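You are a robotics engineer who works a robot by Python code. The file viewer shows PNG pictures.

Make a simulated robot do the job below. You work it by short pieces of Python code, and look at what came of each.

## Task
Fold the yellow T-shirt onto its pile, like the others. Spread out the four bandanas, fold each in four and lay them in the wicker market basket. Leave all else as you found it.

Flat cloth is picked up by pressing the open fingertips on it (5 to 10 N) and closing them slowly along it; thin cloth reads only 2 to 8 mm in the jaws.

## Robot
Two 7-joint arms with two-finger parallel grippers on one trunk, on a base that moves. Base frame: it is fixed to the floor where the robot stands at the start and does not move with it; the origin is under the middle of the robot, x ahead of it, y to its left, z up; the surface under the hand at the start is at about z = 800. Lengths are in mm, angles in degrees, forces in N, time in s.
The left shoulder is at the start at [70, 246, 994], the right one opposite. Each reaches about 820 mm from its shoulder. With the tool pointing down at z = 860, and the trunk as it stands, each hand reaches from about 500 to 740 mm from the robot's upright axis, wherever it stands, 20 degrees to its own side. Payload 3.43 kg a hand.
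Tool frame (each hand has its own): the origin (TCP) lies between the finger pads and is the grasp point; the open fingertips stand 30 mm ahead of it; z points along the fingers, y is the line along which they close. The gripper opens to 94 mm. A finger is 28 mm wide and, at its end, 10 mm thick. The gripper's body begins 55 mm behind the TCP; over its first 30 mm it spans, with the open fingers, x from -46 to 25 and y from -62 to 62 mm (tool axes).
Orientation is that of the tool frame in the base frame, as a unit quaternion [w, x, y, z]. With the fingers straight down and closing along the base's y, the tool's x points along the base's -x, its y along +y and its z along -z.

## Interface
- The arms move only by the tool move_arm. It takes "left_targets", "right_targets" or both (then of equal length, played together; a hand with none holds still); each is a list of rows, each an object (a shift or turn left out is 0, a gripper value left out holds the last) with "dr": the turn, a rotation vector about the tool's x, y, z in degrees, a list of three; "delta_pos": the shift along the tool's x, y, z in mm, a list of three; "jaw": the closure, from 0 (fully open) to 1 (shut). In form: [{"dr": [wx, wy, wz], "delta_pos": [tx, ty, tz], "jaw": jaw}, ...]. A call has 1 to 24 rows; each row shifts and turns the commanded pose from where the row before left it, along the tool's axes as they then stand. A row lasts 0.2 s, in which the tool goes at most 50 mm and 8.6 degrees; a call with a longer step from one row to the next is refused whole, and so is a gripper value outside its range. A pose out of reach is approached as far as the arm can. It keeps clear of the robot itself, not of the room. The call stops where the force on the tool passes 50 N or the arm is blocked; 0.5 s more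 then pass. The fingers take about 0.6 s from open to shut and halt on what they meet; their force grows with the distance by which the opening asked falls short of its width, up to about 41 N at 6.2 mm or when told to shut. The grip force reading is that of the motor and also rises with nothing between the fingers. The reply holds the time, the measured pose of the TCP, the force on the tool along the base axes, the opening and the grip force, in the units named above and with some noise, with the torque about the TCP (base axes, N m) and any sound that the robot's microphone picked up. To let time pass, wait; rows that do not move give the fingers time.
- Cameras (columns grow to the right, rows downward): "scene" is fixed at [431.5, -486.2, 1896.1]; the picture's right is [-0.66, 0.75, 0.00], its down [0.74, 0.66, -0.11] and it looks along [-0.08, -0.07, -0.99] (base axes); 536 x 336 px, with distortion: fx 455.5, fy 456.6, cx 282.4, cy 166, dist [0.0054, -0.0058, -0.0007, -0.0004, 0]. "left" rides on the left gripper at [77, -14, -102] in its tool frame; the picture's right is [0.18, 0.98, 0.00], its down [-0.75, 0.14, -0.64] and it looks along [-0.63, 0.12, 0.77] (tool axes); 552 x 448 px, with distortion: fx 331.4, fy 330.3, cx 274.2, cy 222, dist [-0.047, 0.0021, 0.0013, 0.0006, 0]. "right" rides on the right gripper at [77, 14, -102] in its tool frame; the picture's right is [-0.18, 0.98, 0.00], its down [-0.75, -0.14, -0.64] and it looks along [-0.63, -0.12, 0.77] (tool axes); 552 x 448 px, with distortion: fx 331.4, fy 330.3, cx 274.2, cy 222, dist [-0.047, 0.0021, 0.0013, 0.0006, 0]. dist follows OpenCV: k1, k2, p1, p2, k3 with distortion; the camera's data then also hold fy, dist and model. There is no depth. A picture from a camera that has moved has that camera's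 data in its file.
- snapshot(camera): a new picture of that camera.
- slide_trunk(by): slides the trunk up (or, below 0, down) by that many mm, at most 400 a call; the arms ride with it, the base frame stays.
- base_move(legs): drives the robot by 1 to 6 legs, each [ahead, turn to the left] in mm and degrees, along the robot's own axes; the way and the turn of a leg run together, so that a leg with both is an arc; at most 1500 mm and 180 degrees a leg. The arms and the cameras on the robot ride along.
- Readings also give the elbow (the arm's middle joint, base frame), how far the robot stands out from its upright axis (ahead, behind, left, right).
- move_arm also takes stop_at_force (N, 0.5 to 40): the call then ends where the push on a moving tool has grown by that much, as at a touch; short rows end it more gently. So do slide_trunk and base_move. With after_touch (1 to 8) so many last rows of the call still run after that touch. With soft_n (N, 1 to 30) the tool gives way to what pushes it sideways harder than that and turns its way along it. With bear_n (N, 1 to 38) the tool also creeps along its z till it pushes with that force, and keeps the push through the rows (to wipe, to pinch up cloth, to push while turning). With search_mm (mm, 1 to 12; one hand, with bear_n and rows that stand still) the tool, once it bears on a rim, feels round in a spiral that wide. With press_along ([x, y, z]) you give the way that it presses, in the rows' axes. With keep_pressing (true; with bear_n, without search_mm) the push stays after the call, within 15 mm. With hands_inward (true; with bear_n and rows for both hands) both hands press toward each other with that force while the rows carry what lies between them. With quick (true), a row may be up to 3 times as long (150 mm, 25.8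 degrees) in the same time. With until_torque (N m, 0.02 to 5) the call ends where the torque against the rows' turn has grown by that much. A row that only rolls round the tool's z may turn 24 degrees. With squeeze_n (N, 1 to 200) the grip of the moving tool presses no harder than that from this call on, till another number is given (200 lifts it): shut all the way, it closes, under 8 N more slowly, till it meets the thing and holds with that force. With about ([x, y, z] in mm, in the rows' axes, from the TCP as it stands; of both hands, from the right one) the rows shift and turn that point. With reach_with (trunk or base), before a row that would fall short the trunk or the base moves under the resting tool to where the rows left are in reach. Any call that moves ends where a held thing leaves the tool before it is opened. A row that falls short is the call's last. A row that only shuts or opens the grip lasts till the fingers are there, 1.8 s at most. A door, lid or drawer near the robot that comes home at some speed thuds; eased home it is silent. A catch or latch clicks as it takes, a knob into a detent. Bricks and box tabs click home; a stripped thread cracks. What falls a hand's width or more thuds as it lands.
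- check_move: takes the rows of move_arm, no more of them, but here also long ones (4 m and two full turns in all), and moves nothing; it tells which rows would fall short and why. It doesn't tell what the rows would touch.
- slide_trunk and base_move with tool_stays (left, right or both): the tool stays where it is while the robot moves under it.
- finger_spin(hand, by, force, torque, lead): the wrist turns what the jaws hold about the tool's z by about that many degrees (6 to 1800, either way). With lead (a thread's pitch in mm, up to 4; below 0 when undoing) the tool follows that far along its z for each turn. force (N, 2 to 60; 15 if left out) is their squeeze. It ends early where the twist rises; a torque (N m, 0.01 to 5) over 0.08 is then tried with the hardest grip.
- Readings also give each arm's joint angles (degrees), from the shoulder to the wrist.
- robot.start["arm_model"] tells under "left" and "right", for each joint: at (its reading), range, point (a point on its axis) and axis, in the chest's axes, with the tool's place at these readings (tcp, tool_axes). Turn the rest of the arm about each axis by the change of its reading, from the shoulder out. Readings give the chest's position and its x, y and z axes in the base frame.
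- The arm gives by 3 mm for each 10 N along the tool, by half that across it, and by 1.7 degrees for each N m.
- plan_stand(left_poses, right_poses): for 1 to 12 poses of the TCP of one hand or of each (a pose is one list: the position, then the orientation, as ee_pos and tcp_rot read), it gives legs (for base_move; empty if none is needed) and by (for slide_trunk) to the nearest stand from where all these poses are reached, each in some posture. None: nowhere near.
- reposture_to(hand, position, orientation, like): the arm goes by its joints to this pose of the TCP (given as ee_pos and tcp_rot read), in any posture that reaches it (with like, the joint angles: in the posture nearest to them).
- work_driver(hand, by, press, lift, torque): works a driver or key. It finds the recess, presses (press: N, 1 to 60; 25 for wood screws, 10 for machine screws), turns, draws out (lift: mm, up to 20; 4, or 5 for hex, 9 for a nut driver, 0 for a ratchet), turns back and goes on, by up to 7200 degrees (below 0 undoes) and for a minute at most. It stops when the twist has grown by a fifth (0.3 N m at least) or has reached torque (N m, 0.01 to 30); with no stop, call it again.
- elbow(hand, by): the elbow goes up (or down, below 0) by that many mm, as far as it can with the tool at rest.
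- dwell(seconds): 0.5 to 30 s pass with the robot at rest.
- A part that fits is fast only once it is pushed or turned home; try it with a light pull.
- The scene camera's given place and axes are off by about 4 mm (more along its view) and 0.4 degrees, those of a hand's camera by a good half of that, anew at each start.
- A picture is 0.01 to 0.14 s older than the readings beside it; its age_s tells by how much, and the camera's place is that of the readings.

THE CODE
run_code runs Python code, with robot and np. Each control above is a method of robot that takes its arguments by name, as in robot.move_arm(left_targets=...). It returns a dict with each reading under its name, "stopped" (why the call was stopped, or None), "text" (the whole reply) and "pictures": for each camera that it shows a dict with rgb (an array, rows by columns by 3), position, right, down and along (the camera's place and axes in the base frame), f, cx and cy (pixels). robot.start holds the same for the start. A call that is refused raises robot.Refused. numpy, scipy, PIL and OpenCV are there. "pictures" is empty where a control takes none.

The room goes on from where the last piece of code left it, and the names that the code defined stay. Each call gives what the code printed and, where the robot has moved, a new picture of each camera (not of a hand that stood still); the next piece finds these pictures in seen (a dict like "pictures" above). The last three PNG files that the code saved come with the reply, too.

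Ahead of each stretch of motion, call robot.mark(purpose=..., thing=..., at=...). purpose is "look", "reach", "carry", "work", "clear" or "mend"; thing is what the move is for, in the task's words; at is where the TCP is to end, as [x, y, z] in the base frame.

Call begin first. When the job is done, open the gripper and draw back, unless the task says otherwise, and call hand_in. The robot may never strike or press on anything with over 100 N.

Request:
begin()

```text
The code runs in /workdir/runs/start0.
clock: 0.0
left_ee_pos: [418.2, -70.2, 1012.7]
left_tcp_rot: [0.0, 0.0, 1.0, 0.0]
left_contact_force: [0.0, 0.0, 0.0]
left_moment: [0.0, 0.0, 0.0]
left_grip_width: 94.0
left_grasp_force: 0.0
left_joint angles: [129.4, 5.0, 80.3, 80.8, 93.2, 111.7, -143.5]
left_elbow: [298.0, 242.0, 1175.0]
right_ee_pos: [330.0, -485.3, 1002.6]
right_tcp_rot: [0.0, -0.001, 1.0, 0.0]
right_contact_force: [0.0, 0.0, 0.0]
right_moment: [0.0, 0.0, 0.0]
right_grip_width: 94.0
right_grasp_force: 0.0
right_joint angles: [160.4, -15.8, -59.6, 110.7, 51.7, -88.3, -39.3]
right_elbow: [180.0, -192.0, 1258.0]
trunk travel left (down, up): [-574.0, 266.0]
robot x, y, heading: [1.9, 1.1, -0.0]
stands out: [480.0, 270.0, 310.0, 550.0]
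chest position: [0.1, -0.1, 993.8]
chest axes: [[1.0, 0.0, -0.0001], [0.0, 1.0, 0.0001], [0.0001, -0.0001, 1.0]]
at 0 s; pictures: scene, right, left
```

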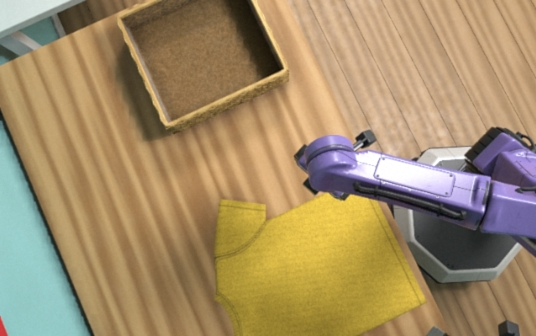

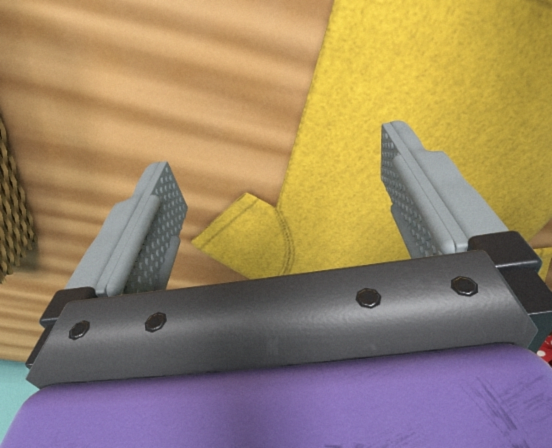

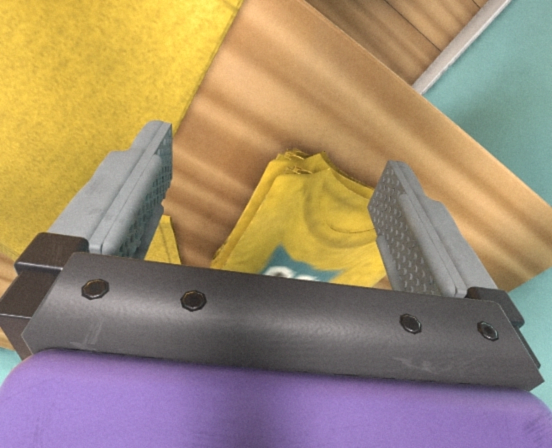

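```python
import numpy as np, cv2, json
from PIL import Image
print(robot.start.keys())
for k,v in robot.start.items():
    if k not in ('pictures','text'): print(k, v)
for c,p in robot.start['pictures'].items():
    print(c,{k:v for k,v in p.items() if k!='rgb'})
    im=Image.fromarray(p['rgb']); im.resize((im.width*3,im.height*3),Image.LANCZOS).save(f'{c}_big.png')
```

```text
dict_keys(['stopped', 'text', 'clock', 'left_ee_pos', 'left_tcp_rot', 'left_contact_force', 'left_moment', 'left_grip_width', 'left_grasp_force', 'left_joint angles', 'left_elbow', 'right_ee_pos', 'right_tcp_rot', 'right_contact_force', 'right_moment', 'right_grip_width', 'right_grasp_force', 'right_joint angles', 'right_elbow', 'trunk travel left (down, up)', 'robot x, y, heading', 'stands out', 'chest position', 'chest axes', 'pictures', 'arm_model'])
stopped None
clock 0.0
left_ee_pos [418.2, -70.2, 1012.7]
left_tcp_rot [0.0, 0.0, 1.0, 0.0]
left_contact_force [0.0, 0.0, 0.0]
left_moment [0.0, 0.0, 0.0]
left_grip_width 94.0
left_grasp_force 0.0
left_joint angles [129.4, 5.0, 80.3, 80.8, 93.2, 111.7, -143.5]
left_elbow [298.0, 242.0, 1175.0]
right_ee_pos [330.0, -485.3, 1002.6]
right_tcp_rot [0.0, -0.001, 1.0, 0.0]
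right_contact_force [0.0, 0.0, 0.0]
right_moment [0.0, 0.0, 0.0]
right_grip_width 94.0
right_grasp_force 0.0
right_joint angles [160.4, -15.8, -59.6, 110.7, 51.7, -88.3, -39.3]
right_elbow [180.0, -192.0, 1258.0]
trunk travel left (down, up) [-574.0, 266.0]
robot x, y, heading [1.9, 1.1, -0.0]
stands out [480.0, 270.0, 310.0, 550.0]
chest position [0.1, -0.1, 993.8]
chest axes [[1.0, 0.0, -0.0001], [0.0, 1.0, 0.0001], [0.0001, -0.0001, 1.0]]
arm_model {'left': {'at': [129.43, 4.99, 80.34, 80.77, 93.16, 111.68, -143.49], 'range': [[-66.0, 170.0], [-23.0, 147.0], [-147.0, 147.0], [2.0, 144.0], [-164.0, 164.0], [-164.0, 164.0], [-172.0, 172.0]], 'point': [[69.9, 177.2, 0.1], [69.9, 246.4, 0.0], [136.7, 254.0, 55.0], [297.8, 242.5, 181.0], [351.0, 147.5, 202.9], [417.8, -69.8, 209.1], [417.8, -69.8, 154.1]], 'axis': [[0.0, -1.0, 0.0001], [-0.6352, 0.0001, 0.7723], [-0.7694, -0.0871, -0.6328], [0.615, 0.1671, -0.7707], [-0.294, 0.9554, -0.0275], [0.5149, 0.6963, 0.5], [-0.0004, 0.0006, 1.0]], 'slides': [False, False, False, False, False, False, False], 'tcp': [417.9, -69.9, 19.1], 'tool_axes': [[-1.0, -0.0002, -0.0004], [-0.0002, 1.0, -0.0006], [0.0004, -0.0006, -1.0]]}, 'right': {'at': [160.44, -15.84, -59.65, 110.72, 51.71, -88.33, -39.32], 'range': [[-66.0, 170.0], [-23.0, 147.0], [-147.0, 147.0], [2.0, 144.0], [-164.0, 164.0], [-164.0, 164.0], [-172.0, 172.0]], 'point': [[69.9, -176.9, 0.1], [69.9, -246.1, 0.1], [97.9, -222.4, 78.9], [179.6, -191.7, 264.2], [237.7, -286.3, 260.8], [329.9, -484.8, 199.2], [329.9, -484.9, 144.2]], 'axis': [[0.0, -1.0, 0.0001], [0.9424, 0.0, -0.3346], [0.3219, 0.2731, 0.9065], [0.767, 0.4861, -0.4188], [0.4053, -0.8731, -0.2711], [-0.547, -0.6716, -0.4999], [0.0005, -0.0008, -1.0]], 'slides': [False, False, False, False, False, False, False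], 'tcp': [329.9, -485.0, 9.2], 'tool_axes': [[-1.0, -0.0022, -0.0005], [-0.0022, 1.0, -0.0008], [0.0005, -0.0008, -1.0]]}}
scene {'position': array([ 431.5, -486.2, 1896.1]), 'right': array([-0.6645,  0.7473,  0.    ]), 'down': array([ 0.7432,  0.6608, -0.1053]), 'along': array([-0.0787, -0.07  , -0.9944]), 'f': 455.5, 'cx': 282.4, 'cy': 166.0, 'fy': 456.6, 'dist': array([ 0.0054, -0.0058, -0.0007, -0.0004,  0.    ]), 'model': 'radial', 'age_s': 0.1}
right {'position': array([ 252.7, -471.6, 1105.4]), 'right': array([1.823e-01, 9.832e-01, 5.000e-04]), 'down': array([ 0.7534, -0.14  ,  0.6425]), 'along': array([ 0.6318, -0.1167, -0.7663]), 'f': 331.4, 'cx': 274.2, 'cy': 222.0, 'fy': 330.3, 'dist': array([-0.047 ,  0.0021,  0.0013,  0.0006,  0.    ]), 'model': 'radial', 'age_s': 0.025}
left {'position': array([ 340.8,  -85.8, 1113.6]), 'right': array([-1.838e-01,  9.830e-01,  6.000e-04]), 'down': array([0.7533, 0.1405, 0.6425]), 'along': array([ 0.6315,  0.1186, -0.7662]), 'f': 331.4, 'cx': 274.2, 'cy': 222.0, 'fy': 330.3, 'dist': array([-0.047 ,  0.0021,  0.0013,  0.0006,  0.    ]), 'model': 'radial', 'age_s': 0.04}
at 0 s; pictures: scene_big.png, right_big.png, left_big.png
```

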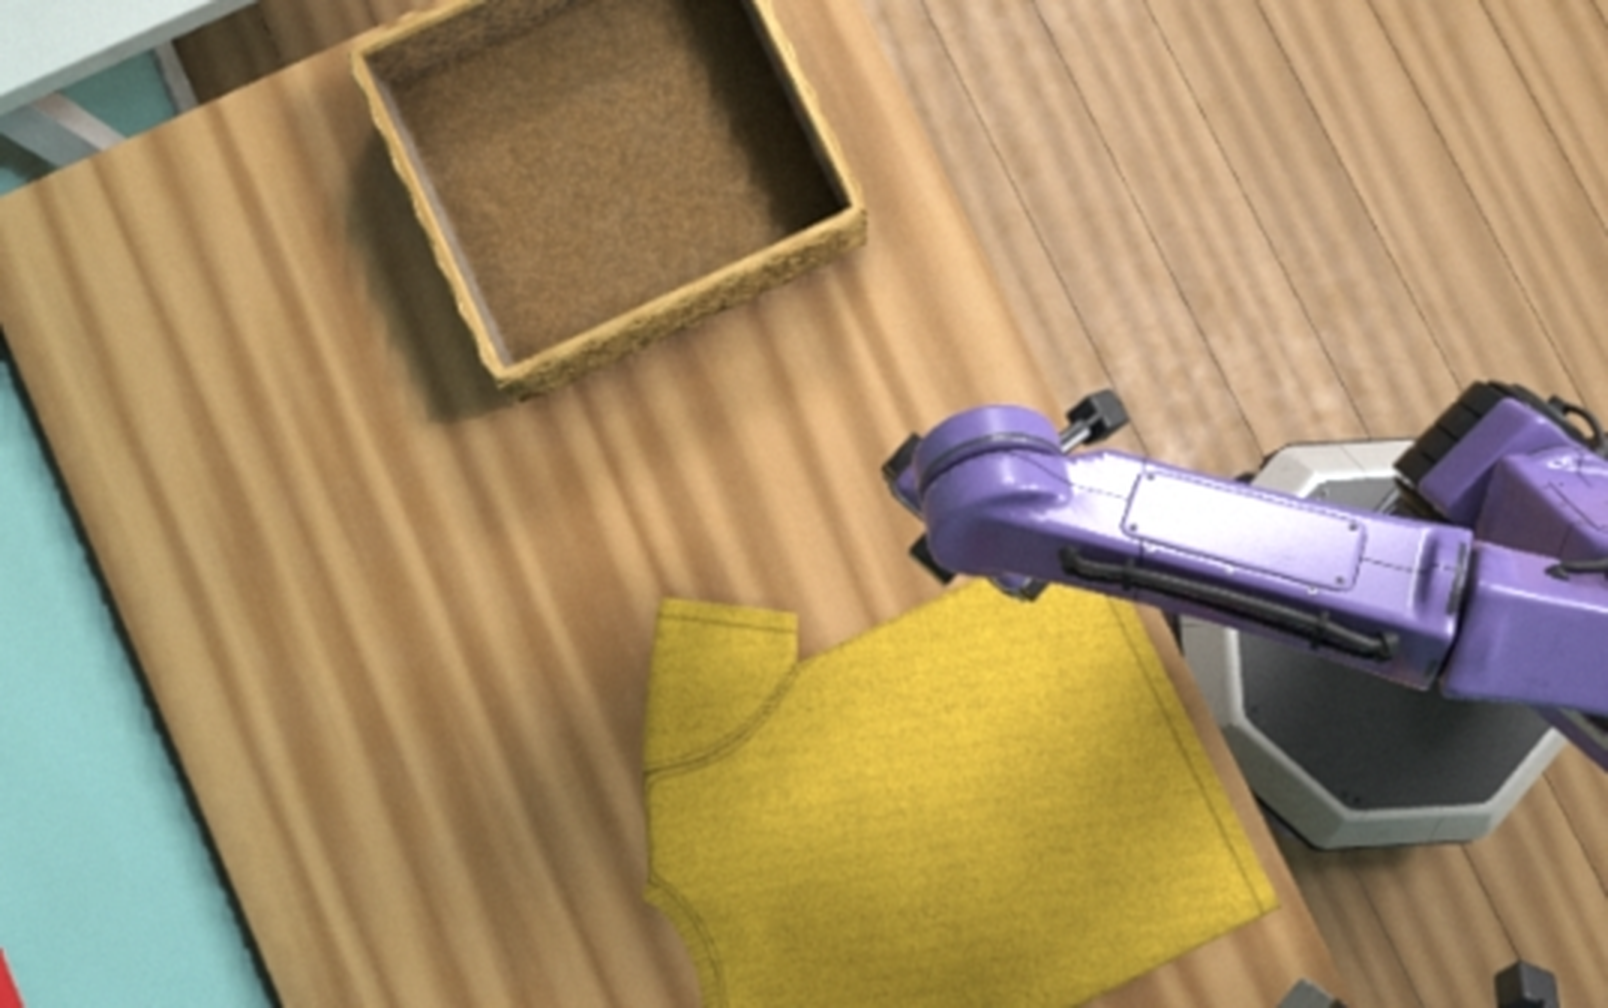

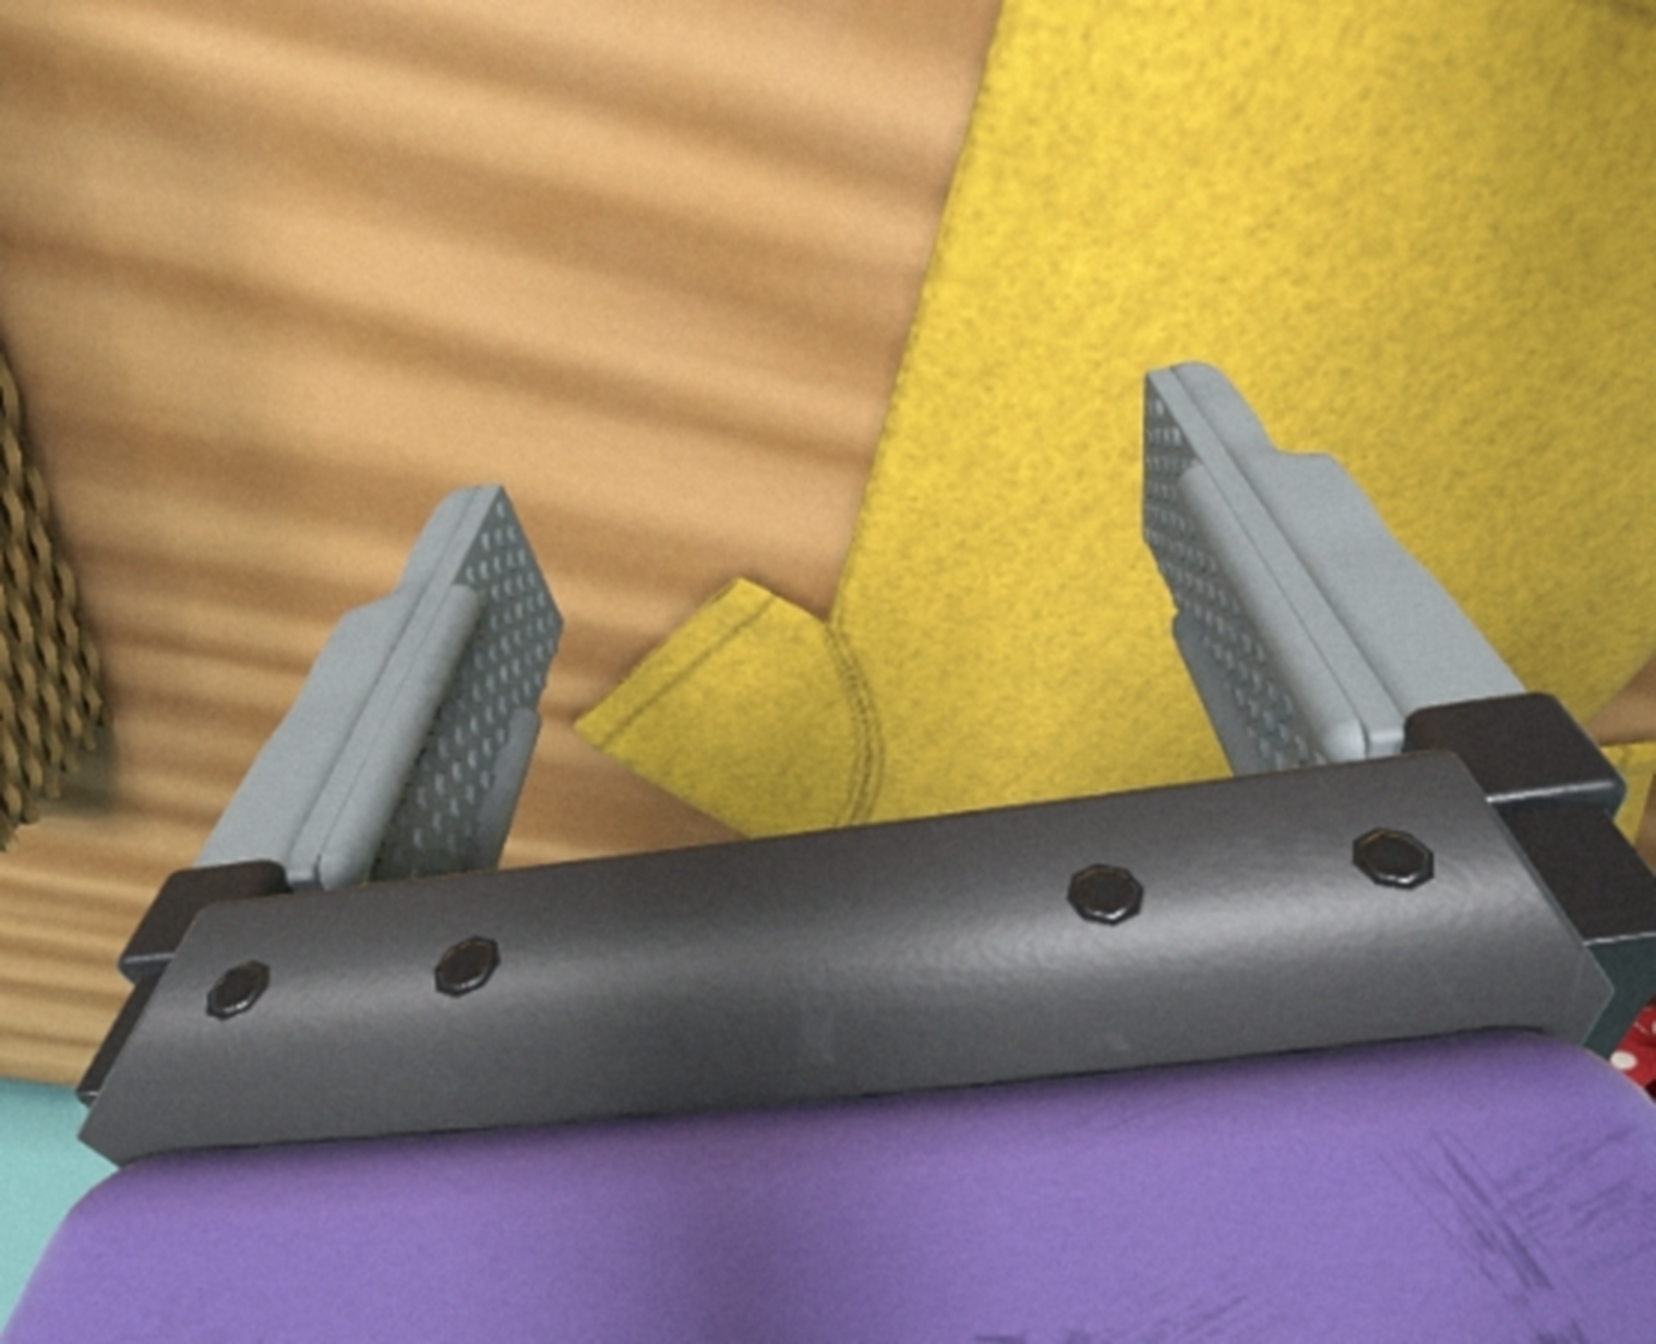

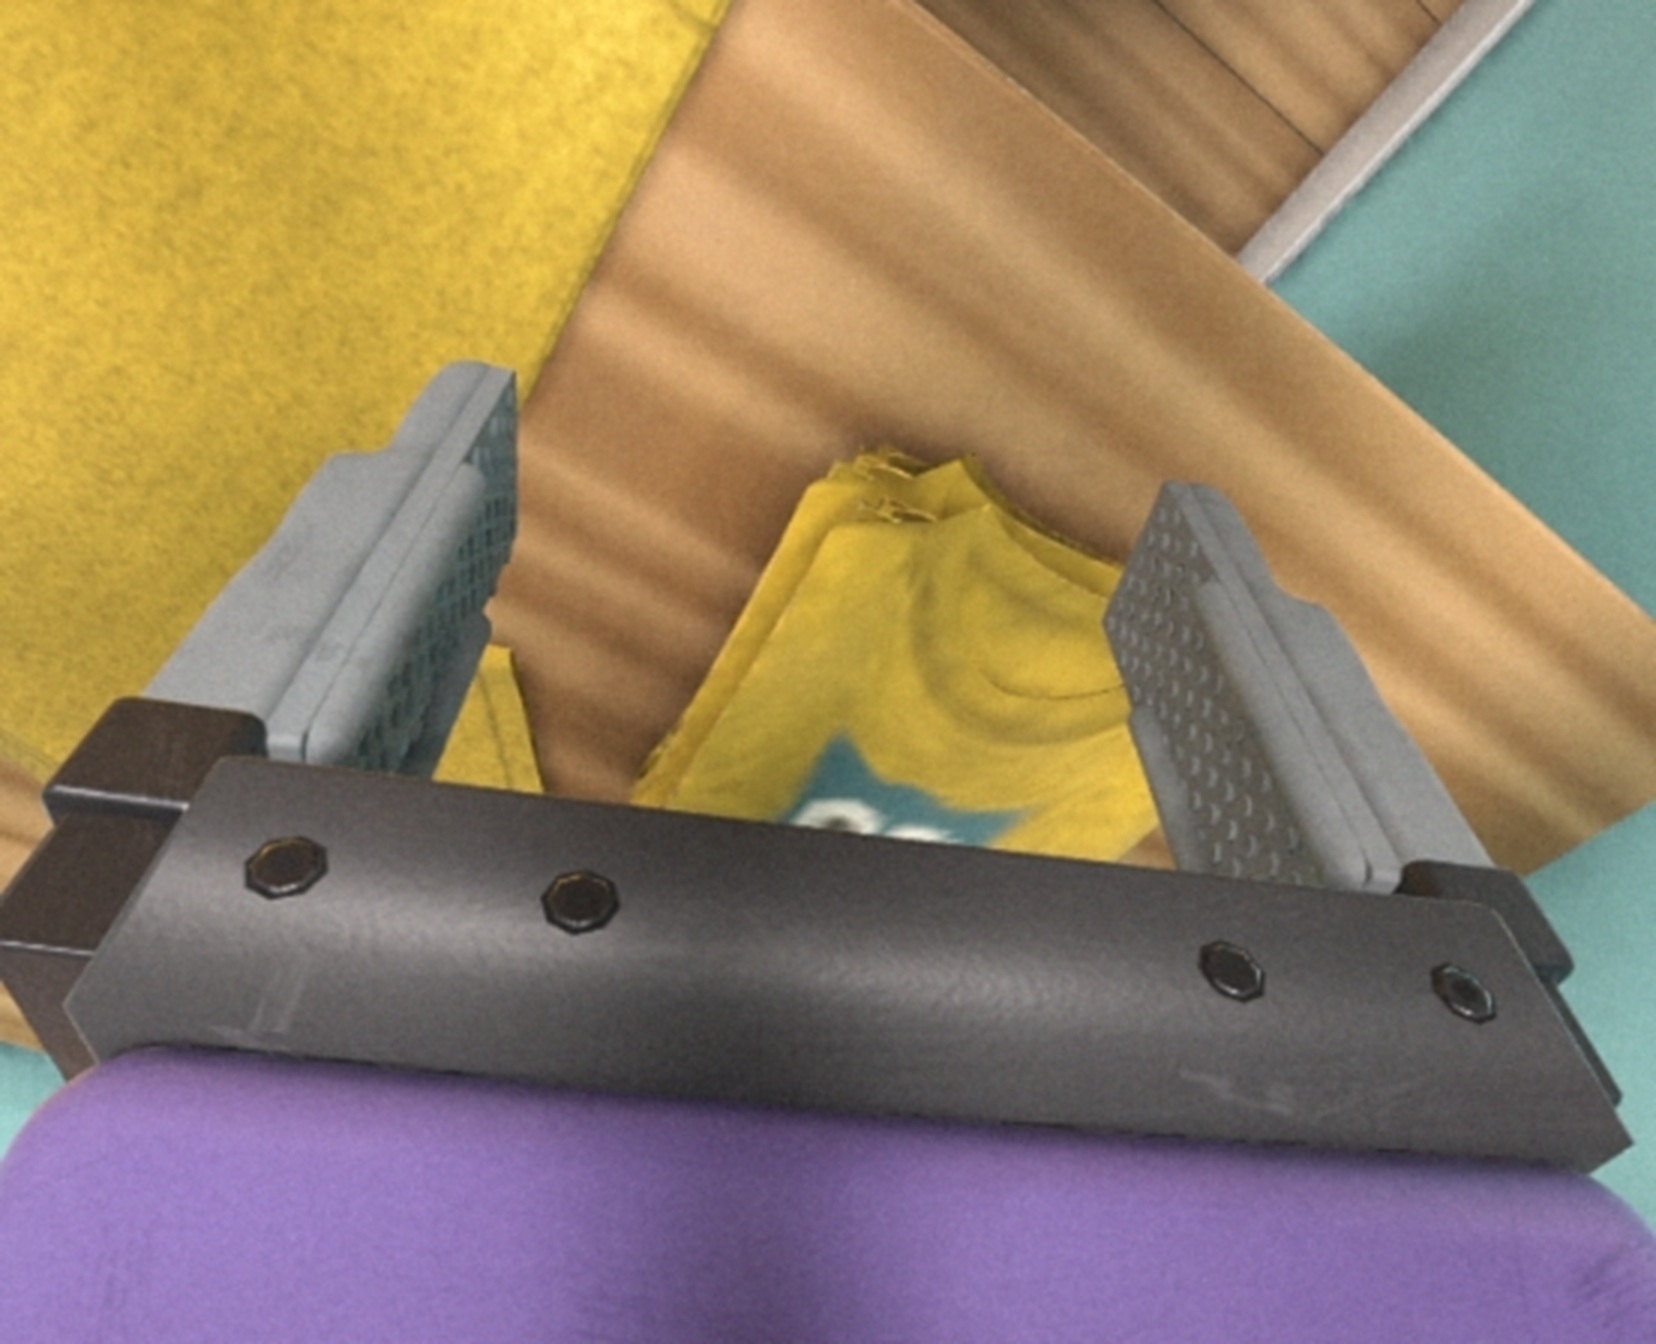

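```python
from scipy.spatial.transform import Rotation as Rot, Slerp
def camK(p): return np.array([[p['f'],0,p['cx']],[0,p.get('fy',p['f']),p['cy']],[0,0,1.]])
def camR(p): return np.array([p['right'],p['down'],p['along']],float)
def proj(p,P):
    P=np.asarray(P,float).reshape(-1,3); X=(P-np.array(p['position']))@camR(p).T
    z=X[:,2]; zz=np.where(z>1e-3,z,1e-3); x=X[:,0]/zz; y=X[:,1]/zz
    k1,k2,p1,p2,k3=p['dist']; r2=x*x+y*y
    d=1+k1*r2+k2*r2*r2+k3*r2**3
    xd=x*d+2*p1*x*y+p2*(r2+2*x*x); yd=y*d+p1*(r2+2*y*y)+2*p2*x*y
    u=p['f']*xd+p['cx']; v=p.get('fy',p['f'])*yd+p['cy']
    bad=(z<=1)|(r2>2.5); u[bad]=-1e4; v[bad]=-1e4
    return np.stack([u,v],1)
def ray(p,uv):
    uv=np.asarray(uv,float).reshape(-1,1,2)
    n=cv2.undistortPoints(uv,camK(p),np.array(p['dist'],float)).reshape(-1,2)
    d=np.c_[n,np.ones(len(n))]@camR(p)
    return d/np.linalg.norm(d,axis=1,keepdims=True)
def back(p,uv,z=800):
    d=ray(p,uv); o=np.array(p['position'],float); t=(z-o[2])/d[:,2]
    return o+d*t[:,None]
def tri(ps,uvs):
    A=np.zeros((3,3)); b=np.zeros(3); L=[]
    for p,uv in zip(ps,uvs):
        d=ray(p,[uv])[0]; M=np.eye(3)-np.outer(d,d); A+=M; b+=M@np.array(p['position']); L.append((M,np.array(p['position'])))
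    X=np.linalg.solve(A,b); return X,[np.linalg.norm(M@(X-o)) for M,o in L]
def handmask(name):
    m=np.full((448,552),255,np.uint8)
    poly=np.array([(0,372),(20,378),(25,360),(38,320),(52,290),(66,286),(95,288),(125,290),(400,255),(470,232),(520,228),(545,260),(552,290),(552,448),(0,448)])
    if name=='left': poly=poly.copy(); poly[:,0]=551-poly[:,0]
    cv2.fillPoly(m,[poly.astype(np.int32)],0); return m
# map drawn with +x up, +y to the left (as the robot sees it)
def ortho(p,x0,x1,y0,y1,s=1.0,z=800,mask=None,frame=None):
    H=int((x1-x0)*s); W=int((y1-y0)*s)
    X,Y=np.meshgrid(x1-(np.arange(H)+.5)/s,y1-(np.arange(W)+.5)/s,indexing='ij')
    P=np.stack([X.ravel(),Y.ravel(),np.full(X.size,z)],1)
    if frame is not None: P=frame(P)
    uv=proj(p,P).astype(np.float32).reshape(H,W,2)
    im=cv2.remap(p['rgb'],uv[...,0],uv[...,1],cv2.INTER_CUBIC,borderValue=0)
    m=cv2.remap(mask if mask is not None else np.full(p['rgb'].shape[:2],255,np.uint8),uv[...,0],uv[...,1],cv2.INTER_NEAREST,borderValue=0)>0
    im[~m]=0
    return im,m
def grid(im,x0,x1,y0,y1,s,step=100,alpha=.35):
    o=im.copy()
    for x in range(int(np.ceil(x0/step))*step,int(x1)+1,step):
        r=int(round((x1-x)*s)); cv2.line(o,(0,r),(o.shape[1],r),(255,255,255),1)
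    for y in range(int(np.ceil(y0/step))*step,int(y1)+1,step):
        c=int(round((y1-y)*s)); cv2.line(o,(c,0),(c,o.shape[0]),(255,255,255),1)
    o=cv2.addWeighted(o,alpha,im,1-alpha,0)
    for x in range(int(np.ceil(x0/step))*step,int(x1)+1,step):
        r=int(round((x1-x)*s)); cv2.putText(o,str(x),(2,r-2),0,.42,(0,0,0),3); cv2.putText(o,str(x),(2,r-2),0,.42,(255,255,255),1)
    for y in range(int(np.ceil(y0/step))*step,int(y1)+1,step):
        c=int(round((y1-y)*s)); cv2.putText(o,str(y),(c+2,12),0,.42,(0,0,0),3); cv2.putText(o,str(y),(c+2,12),0,.42,(255,255,255),1)
    return o
def save(im,n): Image.fromarray(im).save(n)
S0=robot.start['pictures']
B=(-200,1400,-1400,600); s=.7
out=np.zeros((int((B[1]-B[0])*s),int((B[3]-B[2])*s),3),np.uint8)
for c in ['right','left','scene']:
    im,m=ortho(S0[c],*B,s=s,mask=None if c=='scene' else handmask(c)); out[m]=im[m]
save(grid(out,*B,s),'map.png')
out=np.zeros((int((B[1]-B[0])*s),int((B[3]-B[2])*s),3),np.uint8)
for c in ['right','left']:
    im,m=ortho(S0[c],*B,s=s,mask=None if c=='scene' else handmask(c)); out[m]=im[m]
save(grid(out,*B,s),'map2.png')
print(tri([S0['scene'],S0['right']],[(664/3,598/3),(575/3,725/3)]))
print(tri([S0['scene'],S0['right']],[(797/3,613/3),(740/3,578/3)]))
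print(tri([S0['scene'],S0['right']],[(798/3,662/3),(830/3,622/3)]))
print(back(S0['right'],[(548,350)],820))
```

```text
(array([ 500.9272837 , -617.31074322,  819.09218255]), [np.float64(0.08103040375393947), np.float64(0.08103040375393372)])
(array([ 439.63239351, -532.82944573,  826.04564936]), [np.float64(1.935363278614738), np.float64(1.9353632786146928)])
(array([ 467.77874211, -506.86958411,  820.66177459]), [np.float64(1.7050036485988547), np.float64(1.7050036485988076)])
[[866.03188508 -94.23156665 820.        ]]
at 0 s; pictures: map.png, map2.png
```

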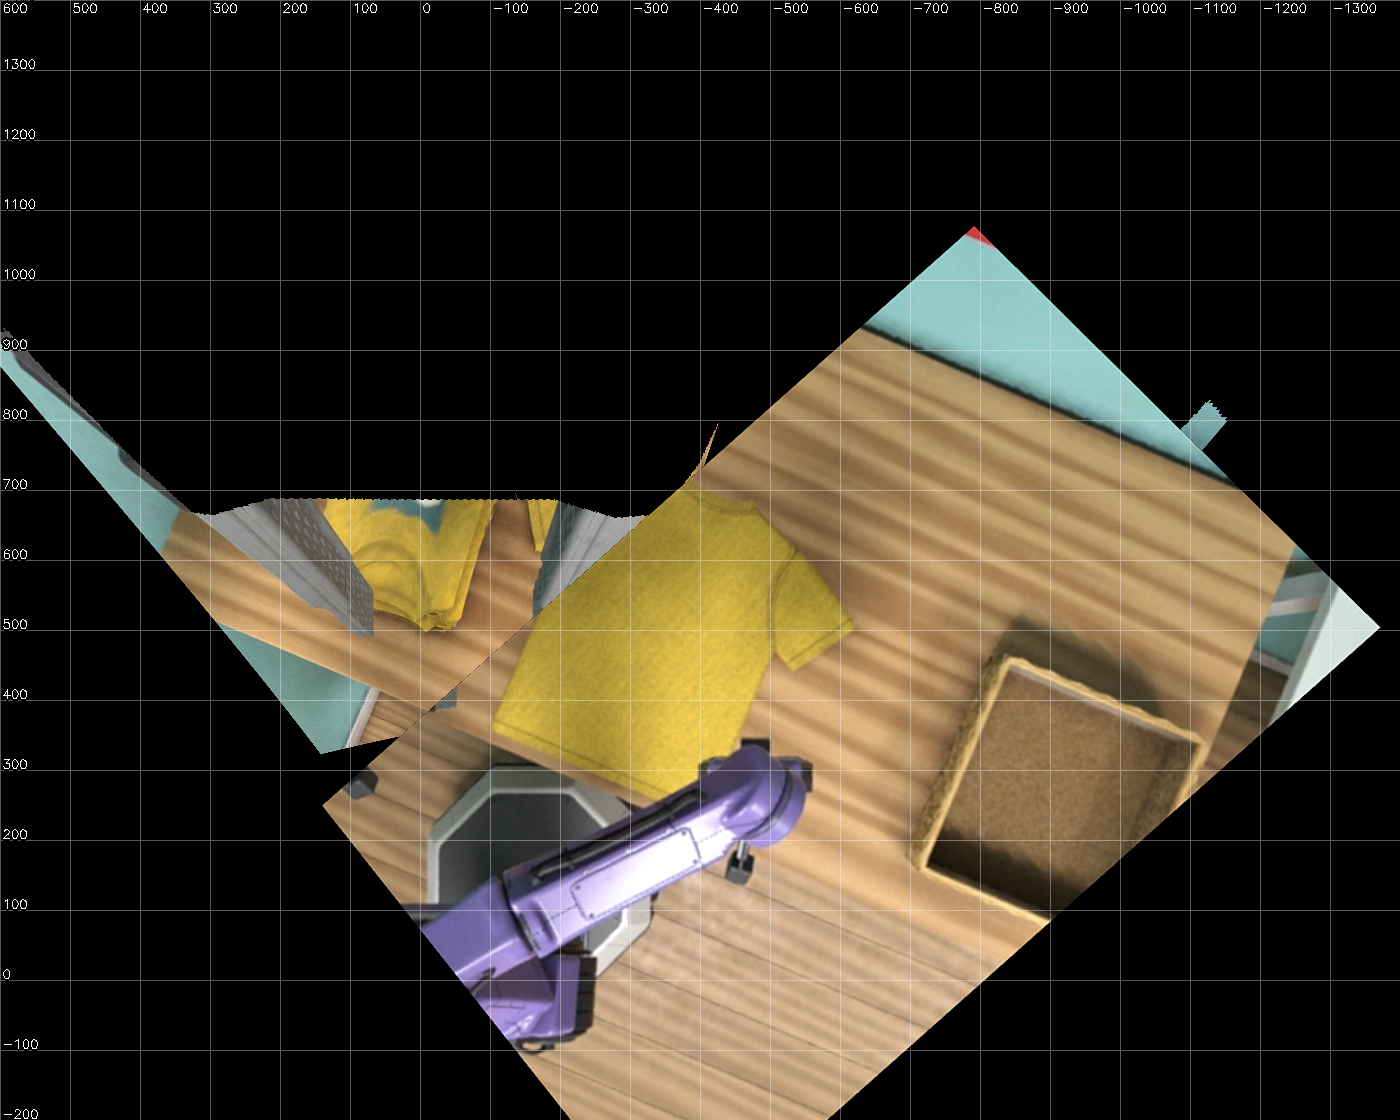

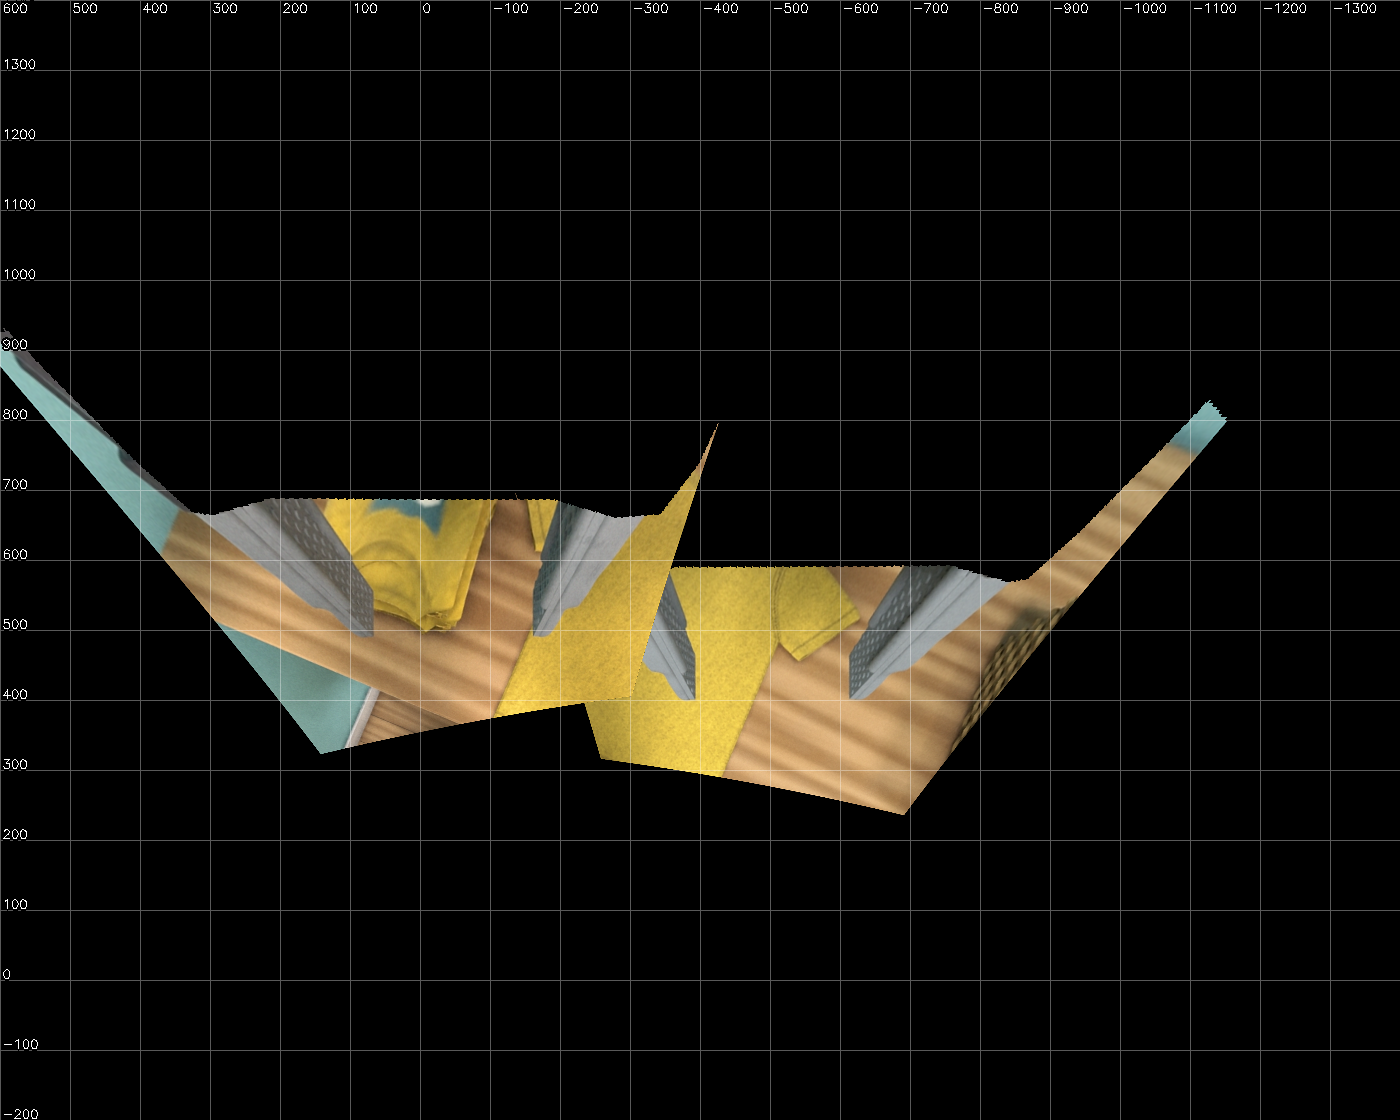

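```python
# table height by matching the views
def gray(im): return cv2.cvtColor(im,cv2.COLOR_RGB2GRAY).astype(np.float32)
def zscan(pa,pb,B,zs,ma=None,mb=None):
    o=[]
    for z in zs:
        a,m1=ortho(pa,*B,s=.5,z=z,mask=ma); b,m2=ortho(pb,*B,s=.5,z=z,mask=mb); m=m1&m2
        A=a[m].astype(float); Bb=b[m].astype(float); A-=A.mean(0); Bb-=Bb.mean(0)
        o.append((A*Bb).sum()/np.sqrt((A*A).sum()*(Bb*Bb).sum()))
    return np.array(o)
zs=np.arange(800,840,2); o=zscan(S0['scene'],S0['right'],(400,560,-610,-420),zs); print(zs[o.argmax()],o.round(3))
ZT=820
e=back(S0['scene'],np.array([(862,0),(1040,370),(1180,650),(1338,980)])/3,ZT); print(e)
e2=back(S0['left'],np.array([(915,0),(1655,622)])/3,ZT); print(e2)
e3=back(S0['scene'],np.array([(0,200),(350,50),(0,325),(282,1005)])/3,ZT); print(e3)
for a,b in [(e[0],e[3]),(e2[0],e2[1]),(e3[2],e3[3])]:
    d=b-a; print(np.degrees(np.arctan2(d[0],d[1])))
AM=robot.start['arm_model']
def fk(h,q,full=False):
    m=AM[h]; R=np.eye(3); t=np.zeros(3); pts=[]; axs=[]
    for i in range(7):
        p=np.array(m['point'][i]); a=np.array(m['axis'][i]); a=a/np.linalg.norm(a)
        pts.append(R@p+t); axs.append(R@a)
        Ri=Rot.from_rotvec(a*np.radians(q[i]-m['at'][i])).as_matrix()
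        t=R@(p-Ri@p)+t; R=R@Ri
    P=R@np.array(m['tcp'])+t; T=R@np.array(m['tool_axes']).T
    return (P,T,np.array(pts),np.array(axs)) if full else (P,T)
print(fk('left',AM['left']['at']))
print(robot.start['text'])
```

```text
818 [0.762 0.781 0.801 0.82  0.839 0.852 0.865 0.878 0.889 0.896 0.895 0.887
 0.872 0.856 0.836 0.817 0.797 0.78  0.762 0.732]
[[  31.12803116 -825.83903882  820.        ]
 [ 167.14561067 -514.9415147   820.        ]
 [ 262.45662953 -287.92284499  820.        ]
 [ 373.29377194  -36.53857425  820.        ]]
[[363.83323401 -57.85579644 820.        ]
 [502.03645944 269.41077104 820.        ]]
[[  621.10785733 -1234.37543228   820.        ]
 [  341.91059403 -1110.54991041   820.        ]
 [  693.52850973 -1161.17845308   820.        ]
 [  921.7649841   -625.96945428   820.        ]]
23.436975732118068
22.894118803150743
23.095515561051123
(array([417.9, -69.9,  19.1]), array([[-1.e+00, -2.e-04,  4.e-04],
       [-2.e-04,  1.e+00, -6.e-04],
       [-4.e-04, -6.e-04, -1.e+00]]))
clock: 0.0
left_ee_pos: [418.2, -70.2, 1012.7]
left_tcp_rot: [0.0, 0.0, 1.0, 0.0]
left_contact_force: [0.0, 0.0, 0.0]
left_moment: [0.0, 0.0, 0.0]
left_grip_width: 94.0
left_grasp_force: 0.0
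left_joint angles: [129.4, 5.0, 80.3, 80.8, 93.2, 111.7, -143.5]
left_elbow: [298.0, 242.0, 1175.0]
right_ee_pos: [330.0, -485.3, 1002.6]
right_tcp_rot: [0.0, -0.001, 1.0, 0.0]
right_contact_force: [0.0, 0.0, 0.0]
right_moment: [0.0, 0.0, 0.0]
right_grip_width: 94.0
right_grasp_force: 0.0
right_joint angles: [160.4, -15.8, -59.6, 110.7, 51.7, -88.3, -39.3]
right_elbow: [180.0, -192.0, 1258.0]
trunk travel left (down, up): [-574.0, 266.0]
robot x, y, heading: [1.9, 1.1, -0.0]
stands out: [480.0, 270.0, 310.0, 550.0]
chest position: [0.1, -0.1, 993.8]
chest axes: [[1.0, 0.0, -0.0001], [0.0, 1.0, 0.0001], [0.0001, -0.0001, 1.0]]
at 0 s; pictures: none, as the robot has not moved
```

```python
ZT=818.
TH=np.radians(-23.1); RT=Rot.from_euler('z',TH).as_matrix()   # table frame -> base frame
def W(P): return np.asarray(P,float)@RT.T
def Tb(P): return np.asarray(P,float)@RT
RDOWN=np.diag([-1.,1,-1])
def ori(yaw=0,pitch=0,roll=0):
    # table frame; yaw to the left; pitch>0: fingers lean to the hand's ahead; roll>0: fingers lean to the hand's left
    return Rot.from_euler('z',yaw,degrees=True).as_matrix()@Rot.from_euler('y',-pitch,degrees=True).as_matrix()@Rot.from_euler('x',roll,degrees=True).as_matrix()@RDOWN
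def q2R(q): return Rot.from_quat([q[1],q[2],q[3],q[0]]).as_matrix()
def R2q(R): x,y,z,w=Rot.from_matrix(R).as_quat(); return [float(w),float(x),float(y),float(z)]
ST=dict(robot.start)
def pose(h): return Tb(ST[h+'_ee_pos']), RT.T@q2R(ST[h+'_tcp_rot'])
def ypr(R):
    a=Rot.from_matrix(R@RDOWN.T).as_euler('ZYX',degrees=True); return np.array([a[0],-a[1],a[2]])
def tmap(pics,B,s=1.,z=None,step=50,name='map.png',alpha=.25,pts=None):
    out=np.zeros((int((B[1]-B[0])*s),int((B[3]-B[2])*s),3),np.uint8)
    for c,p in pics:
        im,m=ortho(p,*B,s=s,z=ZT+2 if z is None else z,mask=None if c=='scene' else handmask(c),frame=W); out[m]=im[m]
    o=grid(out,*B,s,step,alpha) if step else out
    if pts is not None:
        for q in pts: cv2.circle(o,(int((B[3]-q[1])*s),int((B[1]-q[0])*s)),3,(255,0,255),-1)
    if name: save(o,name)
    return out
tmap([('left',S0['left']),('right',S0['right']),('scene',S0['scene'])],(200,1200,-1000,600),1.0,step=100)
for h in ('left','right'): print(pose(h)[0],ypr(pose(h)[1]))
from scipy.optimize import least_squares
def ik(h,P,R,q0,w=.02):
    # chest frame
    rng=np.array(AM[h]['range']); q0=np.clip(q0,rng[:,0]+.01,rng[:,1]-.01)
    def f(q):
        p,T=fk(h,q); return np.r_[p-P,Rot.from_matrix(T@R.T).as_rotvec()*300,w*(q-q0)]
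    r=least_squares(f,q0,bounds=(rng[:,0],rng[:,1]),max_nfev=60)
    return r.x,np.linalg.norm(r.fun[:6])
def stand():
    C=np.array(ST['chest axes']).T; return Tb(ST['chest position']), RT.T@C
print(stand())
```

```text
[ 412.21141577   99.50391305 1012.7       ] [23.1 -0.   0. ]
[ 493.9422968  -316.91812417 1002.6       ] [23.21459152 -0.          0.        ]
(array([ 1.31215861e-01, -5.27484381e-02,  9.93800000e+02]), array([[ 9.19821497e-01, -3.92337117e-01,  1.31215861e-04],
       [ 3.92337117e-01,  9.19821497e-01, -5.27484381e-05],
       [-1.00000000e-04,  1.00000000e-04,  1.00000000e+00]]))
at 0 s; pictures: map.png
```

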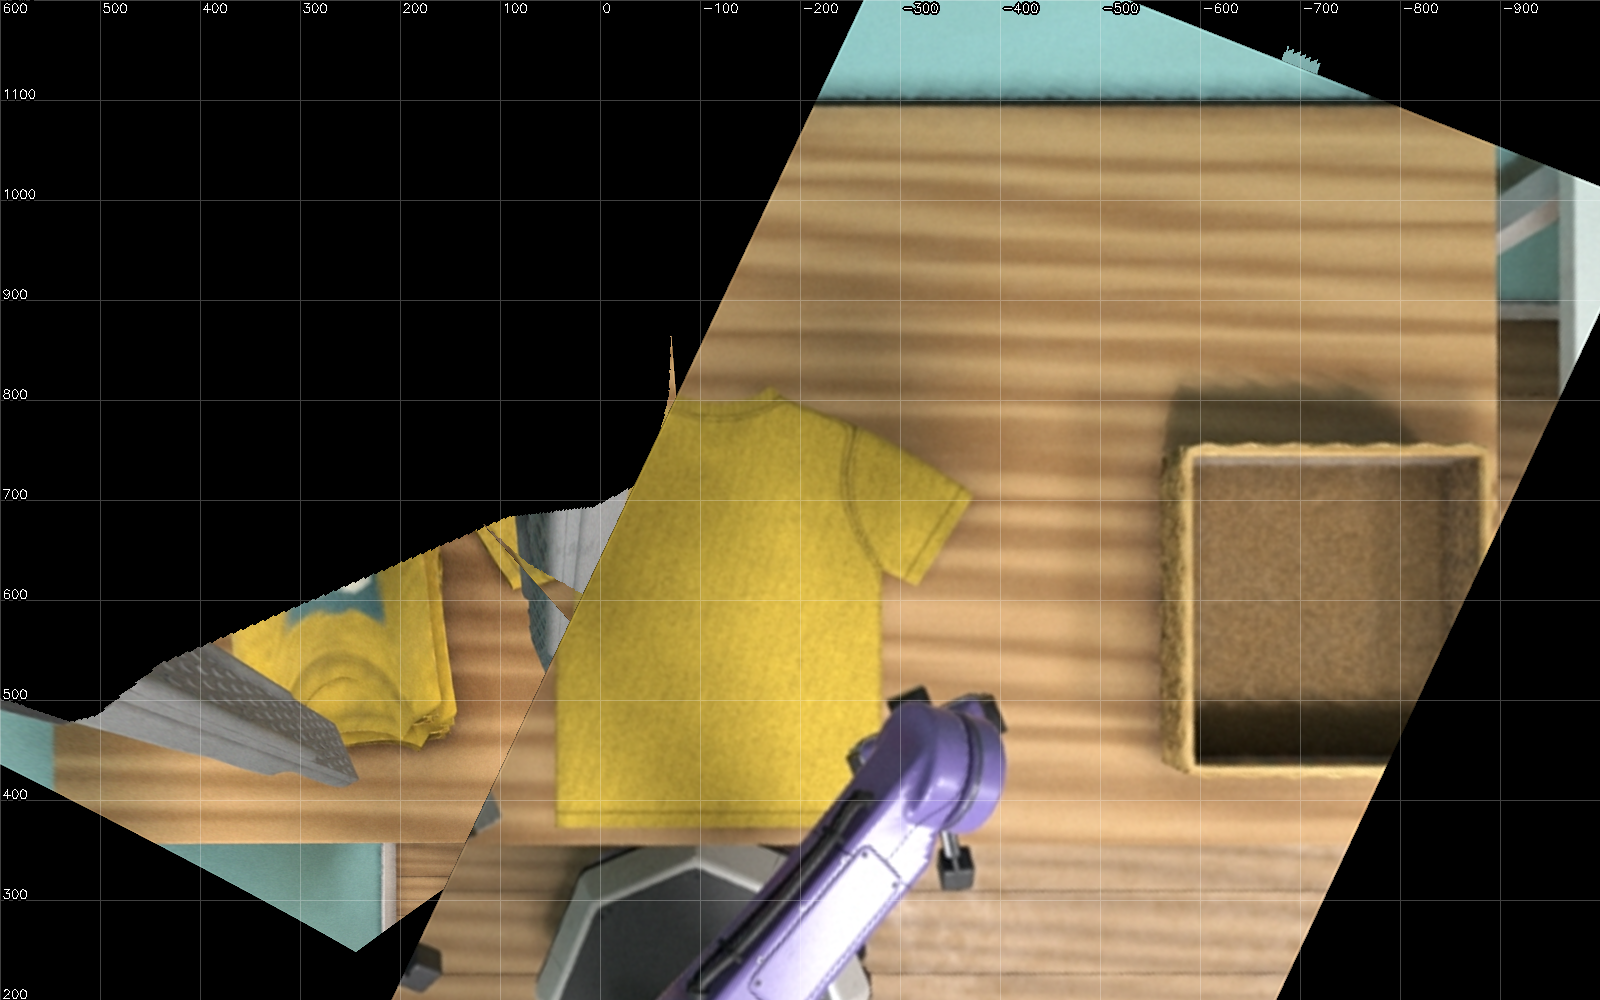

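```python
import time
def ik_fast(h,P,R,q0,it=40,center=0.0):
    rng=np.array(AM[h]['range']); lo=rng[:,0]+1; hi=rng[:,1]-1; q=np.clip(np.array(q0,float),lo,hi)
    for k in range(it):
        p,T,pts,axs=fkq(h,q)
        e=np.r_[P-p,Rot.from_matrix(R@T.T).as_rotvec()*250]
        n=np.linalg.norm(e)
        if n<.3: break
        if n>120: e=e*120/n
        J=np.vstack([np.cross(axs,p-pts).T,axs.T*250])
        free=np.ones(7,bool)
        for _ in range(3):
            Jf=J*free; dq=np.degrees(Jf.T@np.linalg.solve(Jf@Jf.T+np.eye(6)*100,e))
            bad=((q<=lo)&(dq<0))|((q>=hi)&(dq>0))
            if not (bad&free).any(): break
            free&=~bad
        q=np.clip(q+dq,lo,hi)
    return q,n
_PRE={h:(np.array(AM[h]['point']),np.array([np.array(a)/np.linalg.norm(a) for a in AM[h]['axis']]),np.array(AM[h]['at']),np.array(AM[h]['tcp']),np.array(AM[h]['tool_axes']).T) for h in AM}
_KK={h:[np.array([[0,-a[2],a[1]],[a[2],0,-a[0]],[-a[1],a[0],0]]) for a in _PRE[h][1]] for h in AM}
def fkq(h,q):
    Pn,Ax,at,tcp,TA=_PRE[h]; R=np.eye(3); t=np.zeros(3); pts=np.zeros((7,3)); axs=np.zeros((7,3)); d=np.radians(q-at)
    for i in range(7):
        pts[i]=R@Pn[i]+t; axs[i]=R@Ax[i]; K=_KK[h][i]
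        Ri=np.eye(3)+np.sin(d[i])*K+(1-np.cos(d[i]))*(K@K)
        t=R@(Pn[i]-Ri@Pn[i])+t; R=R@Ri
    return R@tcp+t,R@TA,pts,axs
t0=time.time()
for h in ['right']:
  for zc in (994,1100,1200):
    print(h,'chest',zc)
    for x in range(850,249,-50):
        row=''; q=np.array(AM[h]['at'])
        for y in range(300,-701,-50):
            q1,n=ik_fast(h,np.array([x,y,848-zc]),ori(),np.array(AM[h]['at']))
            row+='#' if n<1 else '.'
        print(x,row)
print(time.time()-t0)
```

```text
right chest 994
850 .....................
800 .....................
750 .....................
700 .....................
650 .......#########.....
600 .....#############...
550 ....###############..
500 ...##################
450 ..###################
400 ..###################
350 ..########...########
300 ..######......#######
250 ..#####........######
right chest 1100
850 .....................
800 .....................
750 .....................
700 .....................
650 .......#########.....
600 .....#############...
550 ....###############..
500 ...#################.
450 ..###################
400 ..###################
350 ..###################
300 ..########...########
250 ..######.......######
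right chest 1200
850 .....................
800 .....................
750 .....................
700 .....................
650 ........#######......
600 ......###########....
550 ....###############..
500 ...#################.
450 ...##################
400 ..###################
350 ..###################
300 ..###################
250 ..########...########
3.8862643241882324
at 0 s; pictures: none, as the robot has not moved
```

```python
from scipy.interpolate import PchipInterpolator, CubicSpline
from scipy.spatial.transform import RotationSpline
PICS={}
def upd(r):
    global ST
    for k,v in r.items():
        if k!='pictures': ST[k]=v
    if r.get('pictures'): PICS.update(r['pictures'])
    if r.get('stopped'): print('STOPPED:',r['stopped'])
    return r
def rep(hs=('left','right')):
    for h in hs:
        P,R=pose(h); print(h,P.round(1),ypr(R).round(1),'F',Tb(ST[h+'_contact_force']).round(1),'w',ST[h+'_grip_width'],'g',ST[h+'_grasp_force'],'q',np.round(ST[h+'_joint angles']).astype(int),'elb',Tb(ST[h+'_elbow']).round())
    c,C=stand(); print('chest',c.round(1),'head',round(np.degrees(np.arctan2(C[1,0],C[0,0])),1),'t',ST['clock'])
def mark(purpose,thing,at): robot.mark(purpose=purpose,thing=thing,at=[float(round(v,1)) for v in W(at)])
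def snap(c):
    r=robot.snapshot(camera=c); PICS[c]=r['pictures'][c]; return PICS[c]
def big(p,name,k=2.5):
    im=Image.fromarray(p['rgb']); im.resize((int(im.width*k),int(im.height*k)),Image.LANCZOS).save(name)
mark('look','pile of T-shirts',pose('left')[0]+[0,0,130])
r=upd(robot.slide_trunk(by=130)); print(r['text']); rep()
```

```text
clock: 2.3
left_ee_pos: [418.7, -70.7, 1141.9]
left_tcp_rot: [0.0, 0.0, 1.0, 0.0]
left_contact_force: [-0.5, -0.3, -0.5]
left_moment: [0.03, -0.06, 0.0]
left_grip_width: 94.0
left_grasp_force: 0.1
left_joint angles: [129.4, 4.9, 80.2, 80.7, 93.3, 111.6, -143.5]
left_elbow: [298.0, 242.0, 1305.0]
right_ee_pos: [330.7, -485.4, 1132.2]
right_tcp_rot: [0.0, -0.001, 1.0, 0.0]
right_contact_force: [0.3, -0.2, -0.6]
right_moment: [0.02, 0.04, -0.01]
right_grip_width: 94.0
right_grasp_force: 0.0
right_joint angles: [160.4, -15.8, -59.6, 110.7, 51.7, -88.3, -39.3]
right_elbow: [180.0, -192.0, 1388.0]
trunk travel left (down, up): [-704.0, 136.0]
robot x, y, heading: [1.9, 1.1, -0.0]
stands out: [480.0, 270.0, 310.0, 550.0]
chest position: [0.3, -0.3, 1123.8]
chest axes: [[1.0, 0.0, -0.0003], [0.0, 1.0, 0.0002], [0.0003, -0.0002, 1.0]]
left [ 412.9   99.2 1141.9] [23.1 -0.   0. ] F [-0.3 -0.5 -0.5] w 94.0 g 0.1 q [ 129    5   80   81   93  112 -144] elb [ 179.  340. 1305.]
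right [ 494.6 -316.7 1132.2] [23.2 -0.   0. ] F [ 0.4 -0.1 -0.6] w 94.0 g 0.0 q [160 -16 -60 111  52 -88 -39] elb [ 241. -106. 1388.]
chest [ 4.0000e-01 -2.0000e-01  1.1238e+03] head 23.1 t 2.3
at 2 s; pictures: scene, right, left
```

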